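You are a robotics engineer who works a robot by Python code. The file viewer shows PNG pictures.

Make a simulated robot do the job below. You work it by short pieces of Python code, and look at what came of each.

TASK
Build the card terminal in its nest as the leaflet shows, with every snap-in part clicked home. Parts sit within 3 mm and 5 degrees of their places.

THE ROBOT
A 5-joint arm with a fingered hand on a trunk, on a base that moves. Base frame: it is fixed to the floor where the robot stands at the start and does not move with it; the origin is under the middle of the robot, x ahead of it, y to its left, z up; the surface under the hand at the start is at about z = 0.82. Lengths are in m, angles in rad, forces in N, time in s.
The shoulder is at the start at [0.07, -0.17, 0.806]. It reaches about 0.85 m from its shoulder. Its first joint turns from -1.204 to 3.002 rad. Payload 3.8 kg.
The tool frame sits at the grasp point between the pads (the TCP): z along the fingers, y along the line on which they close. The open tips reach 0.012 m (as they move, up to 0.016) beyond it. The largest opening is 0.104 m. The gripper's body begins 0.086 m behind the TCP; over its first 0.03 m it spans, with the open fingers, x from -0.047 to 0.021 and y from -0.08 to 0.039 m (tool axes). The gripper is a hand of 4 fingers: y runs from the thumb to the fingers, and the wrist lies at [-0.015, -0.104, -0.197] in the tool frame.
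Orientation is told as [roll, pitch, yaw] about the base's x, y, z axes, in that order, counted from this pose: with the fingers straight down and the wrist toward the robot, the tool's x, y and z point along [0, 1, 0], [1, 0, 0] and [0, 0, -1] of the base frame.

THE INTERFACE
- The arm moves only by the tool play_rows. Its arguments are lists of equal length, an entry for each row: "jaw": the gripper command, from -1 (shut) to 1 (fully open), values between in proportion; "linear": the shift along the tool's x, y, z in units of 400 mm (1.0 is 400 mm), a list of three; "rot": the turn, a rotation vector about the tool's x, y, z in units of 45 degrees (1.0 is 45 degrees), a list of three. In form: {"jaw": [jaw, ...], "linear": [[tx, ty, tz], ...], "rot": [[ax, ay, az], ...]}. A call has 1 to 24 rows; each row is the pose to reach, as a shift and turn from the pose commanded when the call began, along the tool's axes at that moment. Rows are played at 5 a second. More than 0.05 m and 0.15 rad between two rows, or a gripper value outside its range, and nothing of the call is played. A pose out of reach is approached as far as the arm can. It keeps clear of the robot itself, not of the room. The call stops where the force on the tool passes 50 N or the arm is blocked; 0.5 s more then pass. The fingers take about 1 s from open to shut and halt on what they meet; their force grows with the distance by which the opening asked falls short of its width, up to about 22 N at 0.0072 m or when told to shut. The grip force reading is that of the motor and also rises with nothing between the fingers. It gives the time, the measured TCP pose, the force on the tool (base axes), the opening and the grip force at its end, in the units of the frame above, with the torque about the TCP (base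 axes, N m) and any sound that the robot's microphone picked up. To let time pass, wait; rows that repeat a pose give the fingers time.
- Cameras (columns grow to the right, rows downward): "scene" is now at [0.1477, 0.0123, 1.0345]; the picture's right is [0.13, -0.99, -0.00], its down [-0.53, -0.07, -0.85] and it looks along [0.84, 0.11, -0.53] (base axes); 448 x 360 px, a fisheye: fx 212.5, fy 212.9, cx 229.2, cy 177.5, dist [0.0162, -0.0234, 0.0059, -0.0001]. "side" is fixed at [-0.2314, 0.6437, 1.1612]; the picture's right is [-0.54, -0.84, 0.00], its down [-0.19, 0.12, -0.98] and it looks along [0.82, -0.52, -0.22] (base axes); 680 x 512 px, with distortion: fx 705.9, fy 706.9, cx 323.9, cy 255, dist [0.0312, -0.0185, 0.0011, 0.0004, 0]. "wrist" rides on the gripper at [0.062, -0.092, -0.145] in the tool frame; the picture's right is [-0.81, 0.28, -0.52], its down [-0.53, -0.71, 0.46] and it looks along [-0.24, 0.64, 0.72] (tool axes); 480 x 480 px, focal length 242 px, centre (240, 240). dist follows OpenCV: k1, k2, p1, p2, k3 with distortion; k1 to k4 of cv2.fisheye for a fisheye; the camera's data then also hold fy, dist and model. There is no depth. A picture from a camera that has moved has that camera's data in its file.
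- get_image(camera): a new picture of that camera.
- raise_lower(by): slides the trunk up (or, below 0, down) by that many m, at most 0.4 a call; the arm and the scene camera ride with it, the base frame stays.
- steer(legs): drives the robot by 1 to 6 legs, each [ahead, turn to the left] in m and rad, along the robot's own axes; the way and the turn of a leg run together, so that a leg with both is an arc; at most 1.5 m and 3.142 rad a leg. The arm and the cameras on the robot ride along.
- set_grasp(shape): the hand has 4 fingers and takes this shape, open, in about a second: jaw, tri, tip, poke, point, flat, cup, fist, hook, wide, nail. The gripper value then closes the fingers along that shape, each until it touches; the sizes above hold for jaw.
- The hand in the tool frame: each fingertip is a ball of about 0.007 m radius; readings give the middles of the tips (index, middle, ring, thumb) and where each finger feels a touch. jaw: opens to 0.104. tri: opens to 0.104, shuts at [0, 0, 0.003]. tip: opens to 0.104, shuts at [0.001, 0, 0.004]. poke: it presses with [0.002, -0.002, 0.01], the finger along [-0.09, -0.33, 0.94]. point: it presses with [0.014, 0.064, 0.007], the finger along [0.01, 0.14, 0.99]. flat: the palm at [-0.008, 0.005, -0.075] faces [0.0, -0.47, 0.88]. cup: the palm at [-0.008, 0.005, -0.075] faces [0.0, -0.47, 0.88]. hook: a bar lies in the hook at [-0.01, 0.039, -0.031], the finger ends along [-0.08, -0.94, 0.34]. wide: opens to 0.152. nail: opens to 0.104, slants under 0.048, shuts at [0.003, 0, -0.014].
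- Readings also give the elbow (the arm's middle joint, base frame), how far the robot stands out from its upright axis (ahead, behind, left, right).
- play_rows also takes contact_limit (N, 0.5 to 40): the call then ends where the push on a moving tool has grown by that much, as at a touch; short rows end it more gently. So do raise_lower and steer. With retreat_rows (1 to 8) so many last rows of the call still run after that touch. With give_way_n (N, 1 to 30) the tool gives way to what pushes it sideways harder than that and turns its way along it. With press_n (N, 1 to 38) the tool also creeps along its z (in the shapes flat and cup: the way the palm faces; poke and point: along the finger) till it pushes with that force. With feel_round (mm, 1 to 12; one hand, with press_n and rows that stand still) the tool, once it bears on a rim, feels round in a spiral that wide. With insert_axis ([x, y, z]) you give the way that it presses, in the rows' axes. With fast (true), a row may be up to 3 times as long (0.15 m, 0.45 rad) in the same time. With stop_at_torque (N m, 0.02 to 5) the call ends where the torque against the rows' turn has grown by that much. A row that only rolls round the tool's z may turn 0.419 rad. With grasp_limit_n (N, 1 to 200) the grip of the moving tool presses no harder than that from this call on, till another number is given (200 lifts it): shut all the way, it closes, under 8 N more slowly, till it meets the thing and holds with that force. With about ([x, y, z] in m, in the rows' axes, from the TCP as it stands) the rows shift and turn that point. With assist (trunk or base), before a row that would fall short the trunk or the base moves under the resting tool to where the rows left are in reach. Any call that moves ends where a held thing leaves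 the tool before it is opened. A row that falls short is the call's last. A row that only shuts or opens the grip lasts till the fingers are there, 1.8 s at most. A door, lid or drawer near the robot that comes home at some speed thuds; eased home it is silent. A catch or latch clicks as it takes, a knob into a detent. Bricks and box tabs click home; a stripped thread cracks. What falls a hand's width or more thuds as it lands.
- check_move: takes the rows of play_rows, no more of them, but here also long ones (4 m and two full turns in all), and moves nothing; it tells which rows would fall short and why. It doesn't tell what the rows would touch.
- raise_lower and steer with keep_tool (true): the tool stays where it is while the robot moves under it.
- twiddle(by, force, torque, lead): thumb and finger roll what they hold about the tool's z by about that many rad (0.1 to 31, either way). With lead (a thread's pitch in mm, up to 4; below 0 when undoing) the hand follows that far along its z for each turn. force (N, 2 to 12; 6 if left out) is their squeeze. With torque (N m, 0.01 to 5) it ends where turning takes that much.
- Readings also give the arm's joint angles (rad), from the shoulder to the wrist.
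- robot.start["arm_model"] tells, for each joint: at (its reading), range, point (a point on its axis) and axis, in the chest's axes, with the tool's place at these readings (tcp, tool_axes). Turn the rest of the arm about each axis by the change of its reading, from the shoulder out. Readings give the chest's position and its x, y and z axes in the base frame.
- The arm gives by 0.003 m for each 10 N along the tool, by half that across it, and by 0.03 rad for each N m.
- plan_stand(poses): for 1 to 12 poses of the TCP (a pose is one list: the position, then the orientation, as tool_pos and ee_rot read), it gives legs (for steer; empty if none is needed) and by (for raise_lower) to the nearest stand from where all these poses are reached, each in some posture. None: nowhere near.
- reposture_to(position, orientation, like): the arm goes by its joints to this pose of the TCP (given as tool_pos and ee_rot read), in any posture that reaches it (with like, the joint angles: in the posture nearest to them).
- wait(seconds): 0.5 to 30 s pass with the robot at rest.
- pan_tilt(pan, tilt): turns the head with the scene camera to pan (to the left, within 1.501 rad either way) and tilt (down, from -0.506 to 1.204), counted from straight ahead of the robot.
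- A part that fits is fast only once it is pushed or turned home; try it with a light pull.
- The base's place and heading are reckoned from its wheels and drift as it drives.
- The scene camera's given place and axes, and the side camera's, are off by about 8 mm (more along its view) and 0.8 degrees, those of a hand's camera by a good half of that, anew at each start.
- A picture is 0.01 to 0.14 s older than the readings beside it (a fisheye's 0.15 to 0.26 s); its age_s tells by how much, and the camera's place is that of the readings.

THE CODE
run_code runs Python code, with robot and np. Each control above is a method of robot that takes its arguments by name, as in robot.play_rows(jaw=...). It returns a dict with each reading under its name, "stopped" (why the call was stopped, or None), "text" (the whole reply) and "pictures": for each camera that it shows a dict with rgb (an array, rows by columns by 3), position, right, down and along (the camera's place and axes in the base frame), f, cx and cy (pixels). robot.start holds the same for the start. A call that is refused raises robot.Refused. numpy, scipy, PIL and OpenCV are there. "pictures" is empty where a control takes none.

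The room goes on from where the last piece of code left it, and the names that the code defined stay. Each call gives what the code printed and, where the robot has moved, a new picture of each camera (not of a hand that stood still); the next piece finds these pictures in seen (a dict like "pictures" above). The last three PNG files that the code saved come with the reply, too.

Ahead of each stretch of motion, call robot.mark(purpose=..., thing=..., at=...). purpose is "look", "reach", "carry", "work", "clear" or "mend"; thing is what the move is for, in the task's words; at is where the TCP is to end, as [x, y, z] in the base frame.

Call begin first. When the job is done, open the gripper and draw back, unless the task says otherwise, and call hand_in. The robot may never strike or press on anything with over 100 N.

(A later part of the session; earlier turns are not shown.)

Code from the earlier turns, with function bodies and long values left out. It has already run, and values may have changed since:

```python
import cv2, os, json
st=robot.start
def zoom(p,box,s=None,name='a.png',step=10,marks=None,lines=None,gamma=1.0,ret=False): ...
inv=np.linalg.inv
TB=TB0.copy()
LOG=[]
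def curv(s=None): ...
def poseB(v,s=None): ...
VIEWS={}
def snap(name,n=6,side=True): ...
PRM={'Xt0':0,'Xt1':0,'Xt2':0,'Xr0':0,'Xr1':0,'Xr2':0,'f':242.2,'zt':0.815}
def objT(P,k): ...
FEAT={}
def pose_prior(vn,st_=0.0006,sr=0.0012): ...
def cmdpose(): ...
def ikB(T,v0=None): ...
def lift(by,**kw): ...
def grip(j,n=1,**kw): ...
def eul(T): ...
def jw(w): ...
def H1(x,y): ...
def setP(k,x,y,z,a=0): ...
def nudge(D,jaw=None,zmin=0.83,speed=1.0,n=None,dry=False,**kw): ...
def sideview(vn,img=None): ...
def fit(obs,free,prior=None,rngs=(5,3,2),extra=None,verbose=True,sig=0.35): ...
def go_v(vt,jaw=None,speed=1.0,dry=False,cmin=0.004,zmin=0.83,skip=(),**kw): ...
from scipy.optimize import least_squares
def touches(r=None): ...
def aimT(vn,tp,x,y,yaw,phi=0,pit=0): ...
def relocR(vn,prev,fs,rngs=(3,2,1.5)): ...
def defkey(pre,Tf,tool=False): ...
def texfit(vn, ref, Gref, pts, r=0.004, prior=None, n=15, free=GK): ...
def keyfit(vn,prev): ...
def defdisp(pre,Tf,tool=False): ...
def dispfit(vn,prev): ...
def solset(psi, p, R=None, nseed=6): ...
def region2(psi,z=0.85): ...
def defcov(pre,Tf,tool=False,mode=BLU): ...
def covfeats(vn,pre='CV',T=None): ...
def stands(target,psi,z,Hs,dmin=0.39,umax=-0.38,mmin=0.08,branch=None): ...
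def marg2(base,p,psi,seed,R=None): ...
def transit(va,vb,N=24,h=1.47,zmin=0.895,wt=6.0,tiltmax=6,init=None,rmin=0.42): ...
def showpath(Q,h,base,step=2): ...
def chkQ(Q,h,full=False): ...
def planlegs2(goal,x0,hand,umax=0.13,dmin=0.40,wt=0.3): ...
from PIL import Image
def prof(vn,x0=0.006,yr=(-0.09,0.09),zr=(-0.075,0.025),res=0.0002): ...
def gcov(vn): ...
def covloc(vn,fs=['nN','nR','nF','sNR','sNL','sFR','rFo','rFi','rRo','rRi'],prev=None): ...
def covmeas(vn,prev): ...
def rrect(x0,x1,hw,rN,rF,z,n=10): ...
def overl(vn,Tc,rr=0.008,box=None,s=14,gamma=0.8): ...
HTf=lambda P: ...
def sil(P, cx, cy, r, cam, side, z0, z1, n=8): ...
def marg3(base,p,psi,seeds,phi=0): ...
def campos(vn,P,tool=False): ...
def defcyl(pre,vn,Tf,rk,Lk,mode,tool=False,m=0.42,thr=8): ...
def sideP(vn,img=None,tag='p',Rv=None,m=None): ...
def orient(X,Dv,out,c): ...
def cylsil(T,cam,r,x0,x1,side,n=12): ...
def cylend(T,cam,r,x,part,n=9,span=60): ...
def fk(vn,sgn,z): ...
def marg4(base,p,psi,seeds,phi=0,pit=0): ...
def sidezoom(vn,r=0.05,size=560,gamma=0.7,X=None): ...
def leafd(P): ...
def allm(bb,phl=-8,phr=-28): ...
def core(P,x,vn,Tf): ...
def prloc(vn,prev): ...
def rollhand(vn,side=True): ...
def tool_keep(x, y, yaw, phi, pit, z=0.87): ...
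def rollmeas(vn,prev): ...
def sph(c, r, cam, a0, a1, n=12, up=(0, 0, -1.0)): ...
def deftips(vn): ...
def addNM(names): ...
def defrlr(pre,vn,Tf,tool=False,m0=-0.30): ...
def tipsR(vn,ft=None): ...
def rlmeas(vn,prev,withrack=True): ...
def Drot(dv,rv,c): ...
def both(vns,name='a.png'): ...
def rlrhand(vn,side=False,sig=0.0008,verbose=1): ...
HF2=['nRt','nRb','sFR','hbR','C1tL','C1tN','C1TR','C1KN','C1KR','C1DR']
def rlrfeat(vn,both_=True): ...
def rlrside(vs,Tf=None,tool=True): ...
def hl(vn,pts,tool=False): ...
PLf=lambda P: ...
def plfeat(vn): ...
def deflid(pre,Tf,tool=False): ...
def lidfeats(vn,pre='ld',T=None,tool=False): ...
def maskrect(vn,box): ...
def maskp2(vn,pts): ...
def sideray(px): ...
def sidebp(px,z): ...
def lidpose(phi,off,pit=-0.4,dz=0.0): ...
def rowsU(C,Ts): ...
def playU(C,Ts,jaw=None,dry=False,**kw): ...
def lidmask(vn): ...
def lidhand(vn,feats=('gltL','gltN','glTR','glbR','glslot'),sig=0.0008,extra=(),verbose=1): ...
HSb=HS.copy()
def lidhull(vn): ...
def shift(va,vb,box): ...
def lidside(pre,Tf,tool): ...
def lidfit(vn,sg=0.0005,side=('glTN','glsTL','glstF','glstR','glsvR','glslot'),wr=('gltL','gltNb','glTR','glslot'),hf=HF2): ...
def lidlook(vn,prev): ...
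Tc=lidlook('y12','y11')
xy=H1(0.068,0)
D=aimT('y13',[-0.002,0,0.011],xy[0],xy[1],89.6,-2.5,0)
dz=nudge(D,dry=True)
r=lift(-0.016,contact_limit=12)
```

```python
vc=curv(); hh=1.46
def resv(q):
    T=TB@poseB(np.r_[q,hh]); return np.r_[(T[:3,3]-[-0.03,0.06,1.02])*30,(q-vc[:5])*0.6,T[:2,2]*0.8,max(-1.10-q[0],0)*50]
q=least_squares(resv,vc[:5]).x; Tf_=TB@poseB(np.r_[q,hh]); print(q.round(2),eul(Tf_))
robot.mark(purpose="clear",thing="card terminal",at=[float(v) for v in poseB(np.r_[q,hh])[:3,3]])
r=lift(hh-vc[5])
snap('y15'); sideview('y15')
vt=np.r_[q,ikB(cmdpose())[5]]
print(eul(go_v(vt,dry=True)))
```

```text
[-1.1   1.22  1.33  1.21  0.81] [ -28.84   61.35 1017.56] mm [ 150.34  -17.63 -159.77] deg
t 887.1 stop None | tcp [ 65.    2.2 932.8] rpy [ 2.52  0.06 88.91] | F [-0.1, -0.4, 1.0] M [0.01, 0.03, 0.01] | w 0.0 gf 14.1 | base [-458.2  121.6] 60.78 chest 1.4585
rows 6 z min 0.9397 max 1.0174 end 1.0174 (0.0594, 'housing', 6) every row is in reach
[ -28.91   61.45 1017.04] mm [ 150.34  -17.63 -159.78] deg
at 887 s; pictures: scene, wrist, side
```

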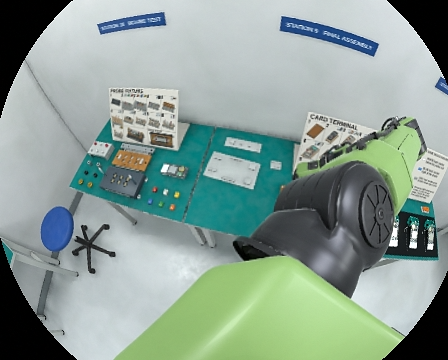

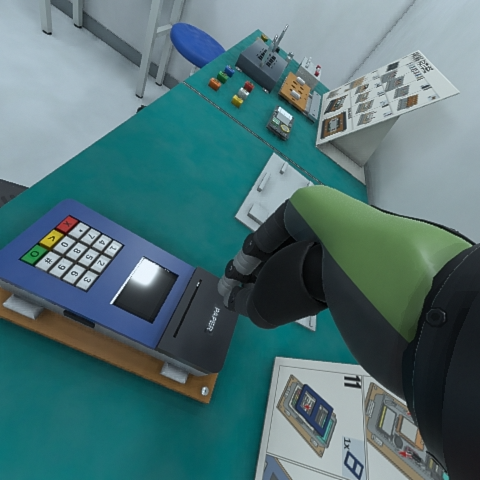

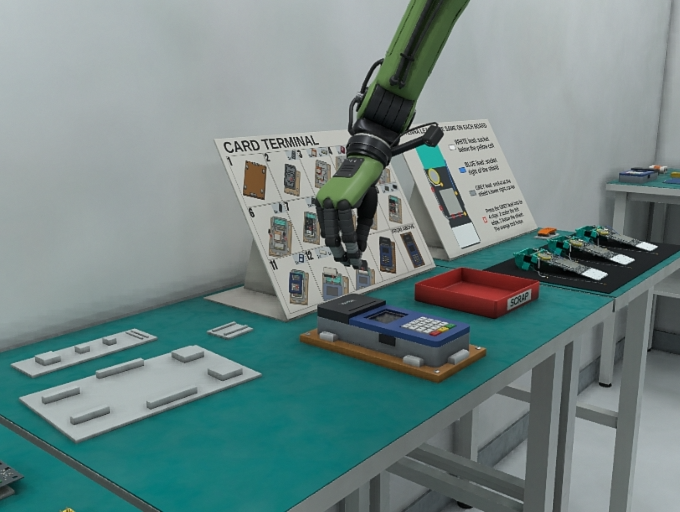

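```python
maskp2('y15',[(215,280),(218,305),(262,332),(335,322),(345,350),(410,420),(480,420),(480,200),(280,200),(243,238)])
for k in pose_prior('y15'): PRM[k]=PRM[k.replace('y15','y13')]
relocR('y15','y13',HF2,rngs=(4,3,2,1.5))
setP('L1',0.0682,0.0,0.0395,0); deflid('l1',lambda P: HTf(P)@objT(P,'L1')); lidside('l1',lambda P: HTf(P)@objT(P,'L1'),False)
FEAT['l1tNb']=(FEAT['l1tN'][0],np.array([0.2,-0.2,-0.8]),6)
k1=['L1x','L1y','L1z','L1a','L1p','L1r']
fit([('y15',f) for f in ['l1tL','l1tF','l1TR','l1slot']]+[('y15s',f) for f in ['l1TN','l1TL','l1stF','l1stR','l1slot']],k1,{k:(PRM[k],0.002 if k[2] in 'xyz' else 0.03) for k in k1},rngs=(2.5,1.5))
zoom(VIEWS['y15'],(0,185,260,415),6,'a.png',0,gamma=0.65)
Image.fromarray(sidezoom('y15',0.125,1300,0.7,X=np.array([0.0,0.0,0.85]))).save('b.png')
print(type(LOG),len(LOG),type(LOG[-1]), (list(LOG[-1].keys()) if isinstance(LOG[-1],dict) else [type(a) for a in LOG[-1]]))
```

```text
y15:nRt 25/30 0.63 | y15:nRb 26/30 0.13 | y15:sFR 10/10 0.28 | y15:hbR 24/26 0.22 | y15:C1tL 24/24 0.18 | y15:C1tN 12/14 0.17 | y15:C1TR 22/24 0.29 | y15:C1KN 8/10 0.45 | y15:C1KR 9/10 0.71 | y15:C1DR 10/10 0.08
y15.t0=1.18(0.25)  y15.t1=-2.26(0.17)  y15.t2=-1.80(0.28)  y15.r0=-0.11(0.09)  y15.r1=0.24(0.11)  y15.r2=0.87(0.06)
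y15:l1tL 5/12 0.07 | y15:l1tF 11/16 0.39 | y15:l1TR 3/12 0.29 | y15:l1slot 14/14 0.46 | y15s:l1TN 18/18 0.20 | y15s:l1TL 12/12 0.21 | y15s:l1stF 8/8 0.20 | y15s:l1stR 6/6 0.09 | y15s:l1slot 14/14 0.12
L1x=68.45(0.16)  L1y=-0.23(0.24)  L1z=39.51(0.13)  L1a=-0.58(0.45)  L1p=0.80(0.26)  L1r=0.06(0.20)
<class 'list'> 502 <class 'tuple'> [<class 'str'>, <class 'dict'>]
at 887 s; pictures: a.png, b.png
```

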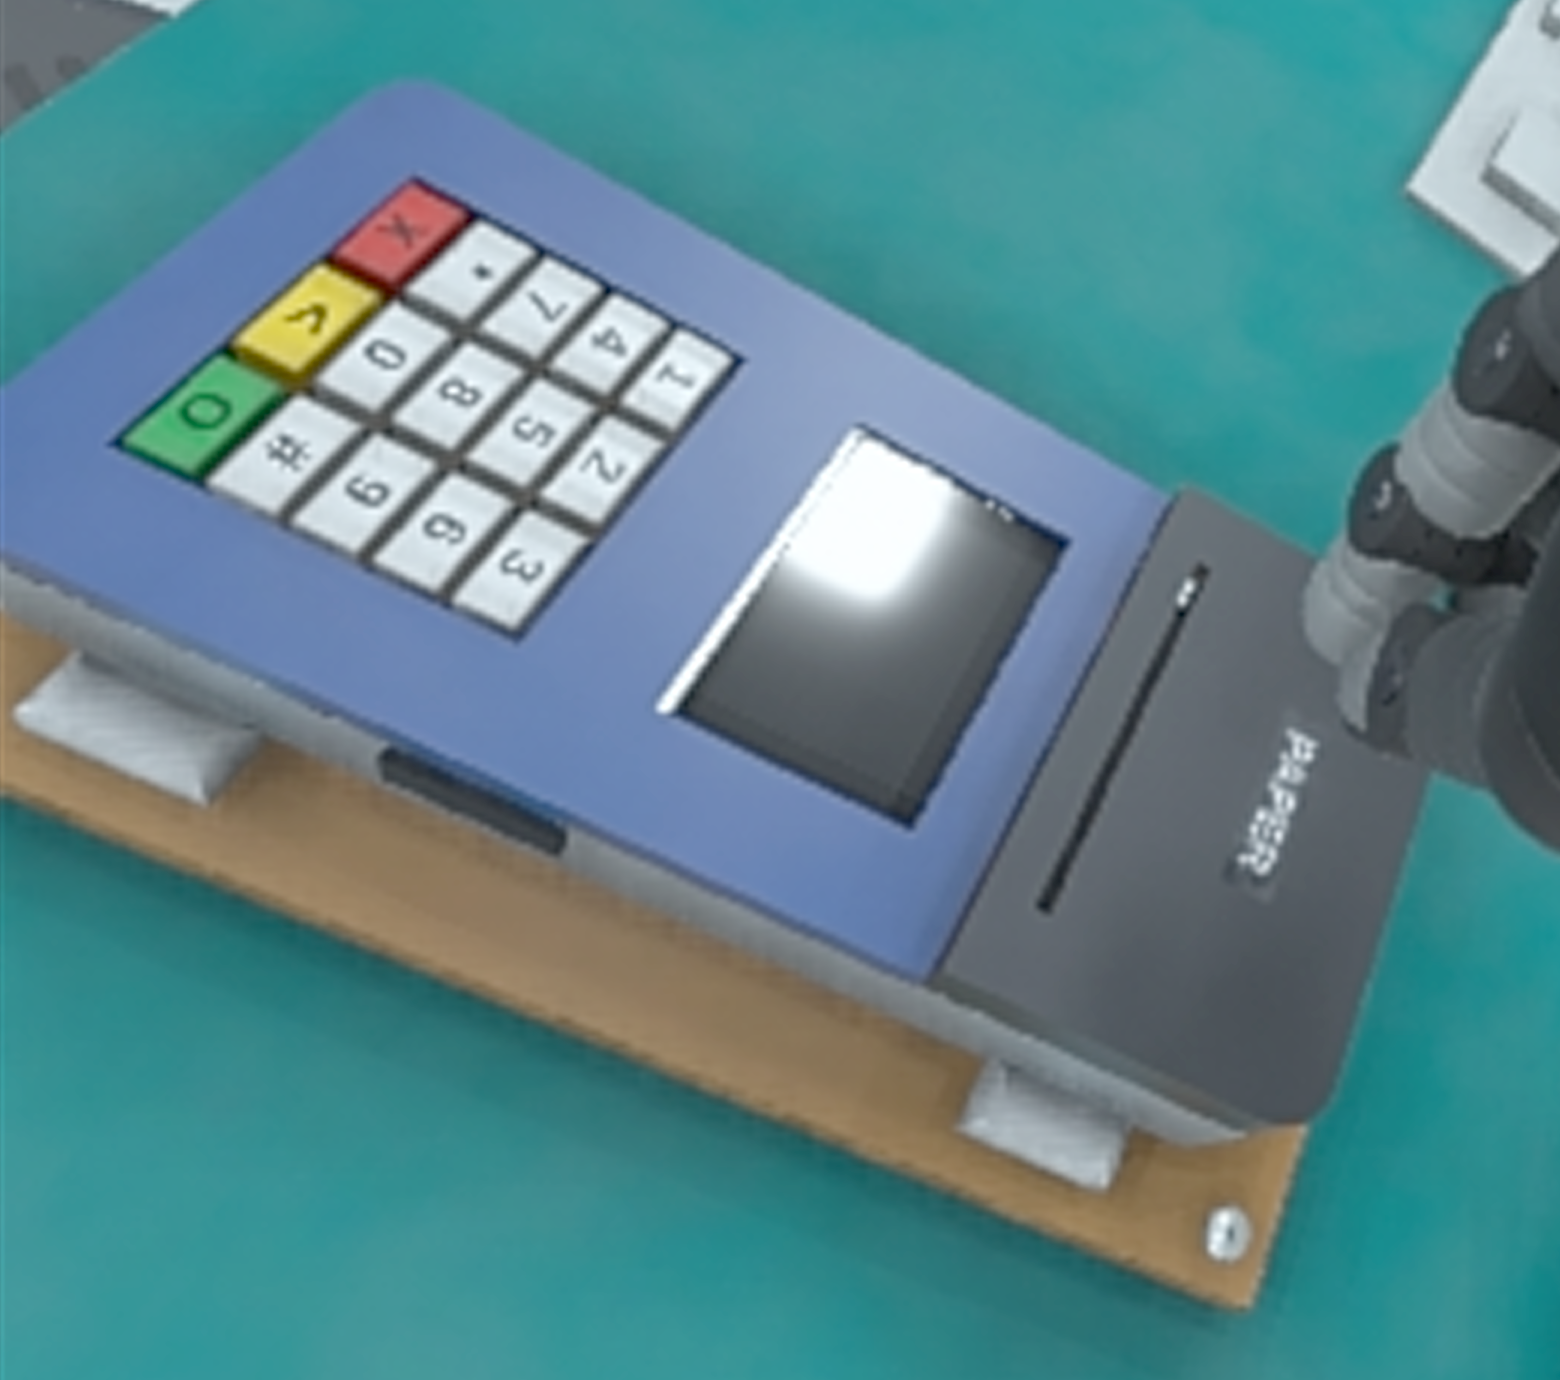

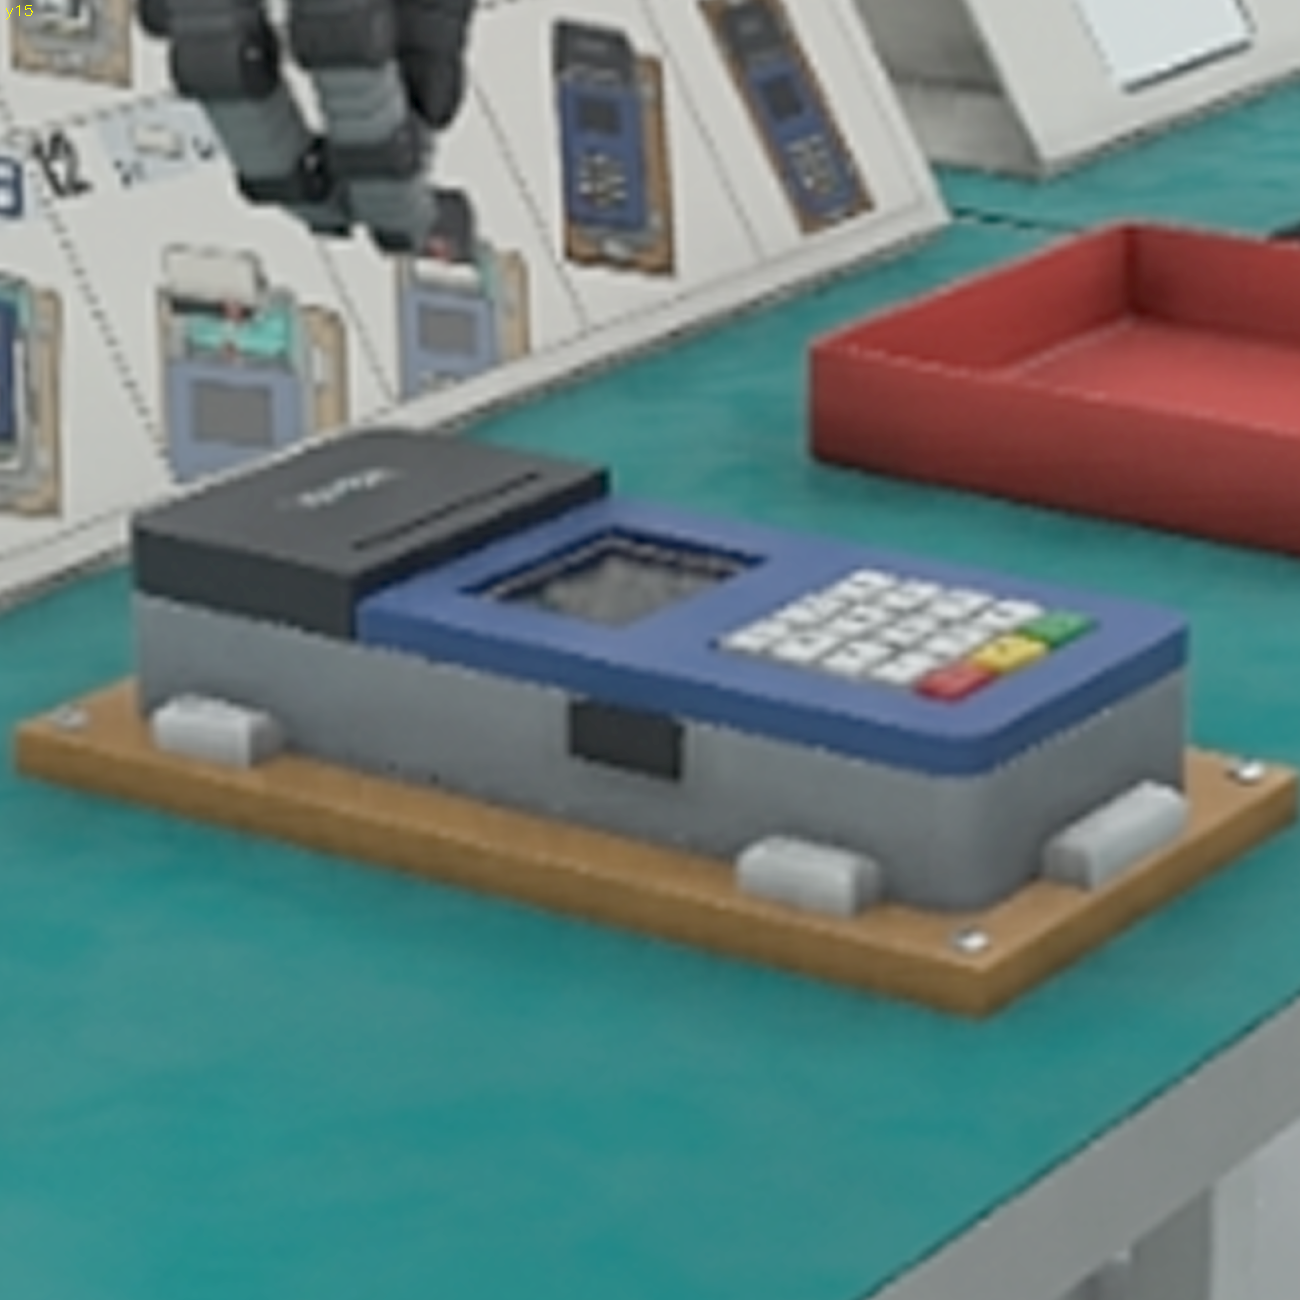

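```python
r=go_v(vt,jaw=1.0,grasp_limit_n=200)
print(st['gripper_width'])
for tag,d in LOG:
    for l in d.get('text','').split('\n'):
        if l.startswith('heard'): print(d.get('time'),tag,l,np.round(d.get('tool_pos'),3))
snap('y16')
Image.fromarray(cv2.resize(VIEWS['y16']['side']['rgb'],None,fx=2.2,fy=2.2,interpolation=cv2.INTER_CUBIC)).save('a.png')
```

```text
rows 6 z min 0.9397 max 1.0174 end 1.0174 (0.0594, 'housing', 6) every row is in reach
t 888.8 stop None | tcp [ -31.    60.4 1016.2] rpy [ 20.17 -28.25 100.31] | F [0.4, -0.1, -0.1] M [-0.01, 0.01, 0.0] | w 0.0985 gf 0.0 | base [-458.3  121.6] 60.79 chest 1.4585
   >> joints allow a turn about the tool's z of: [0.0, 0.0]
0.0985
81.1 trunk heard: snap [0.463 0.122 0.856]
148.5 trunk heard: snap [0.412 0.07  0.852]
168.8 rows heard: thud [0.556 0.173 0.988]
198.8 trunk heard: snap [0.491 0.068 0.856]
245.8 trunk heard: snap [0.452 0.054 0.852]
269.8 trunk heard: snap [0.532 0.106 0.85 ]
311.6 trunk heard: snap [0.529 0.123 0.864]
393.8 rows heard: thud [0.539 0.412 0.96 ]
526.9 trunk heard: snap [0.458 0.078 0.86 ]
529.5 trunk heard: pop [0.458 0.078 0.894]
534.6 trunk heard: snap [0.459 0.08  0.861]
576.4 trunk heard: snap [0.494 0.1   0.862]
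615.0 trunk heard: snap [0.495 0.073 0.862]
668.6 trunk heard: snap [0.45  0.054 0.845]
775.9 trunk heard: snap [0.458 0.082 0.875]
850.0 trunk heard: snap [0.523 0.091 0.874]
885.9 trunk heard: snap [0.54  0.094 0.881]
at 889 s; pictures: scene, wrist, side, a.png
```

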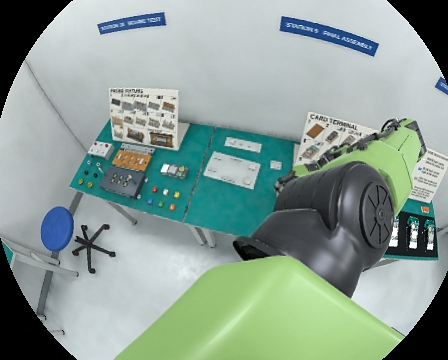

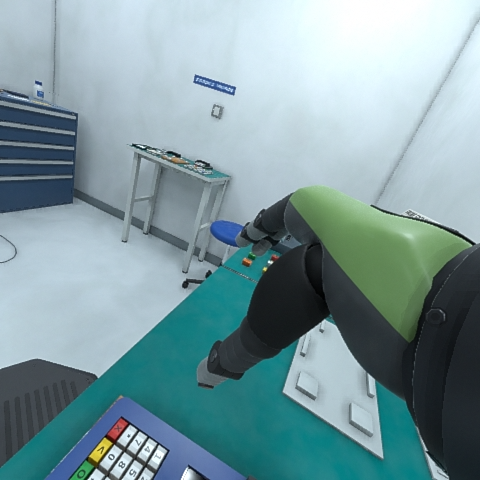

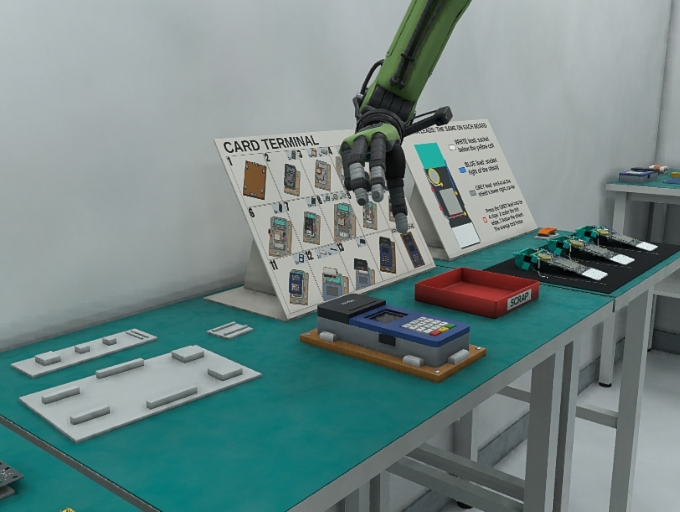

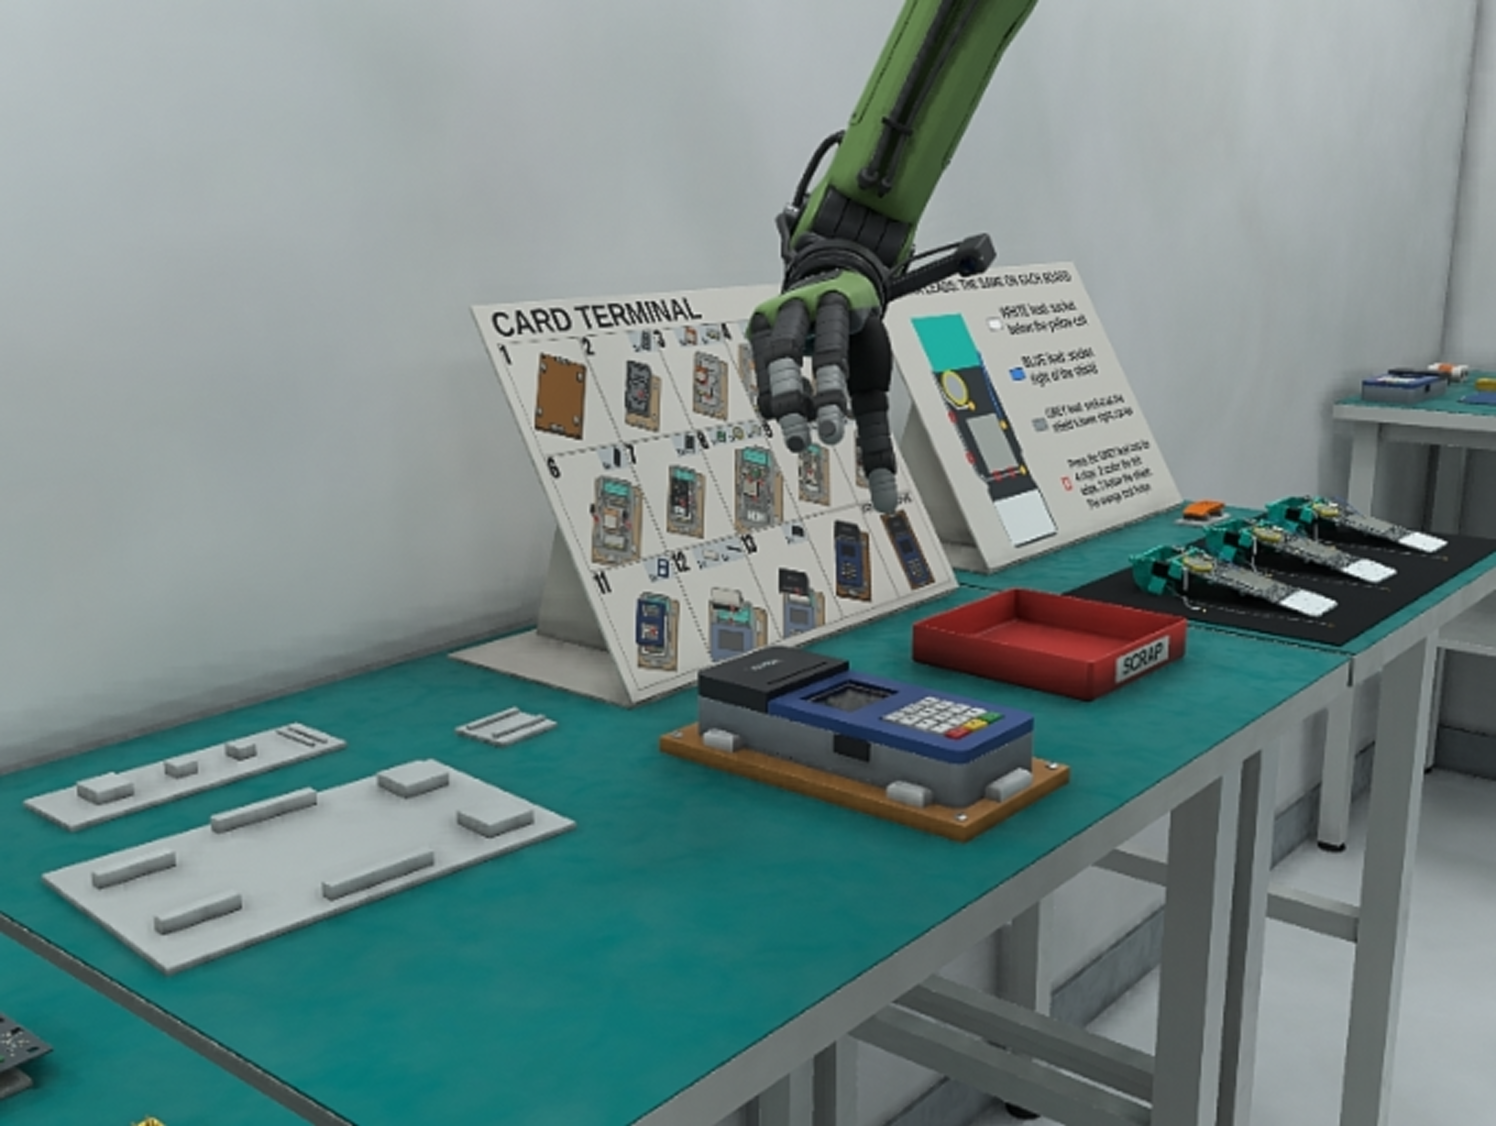

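Request:
hand_in()

```text
Handed in.
```

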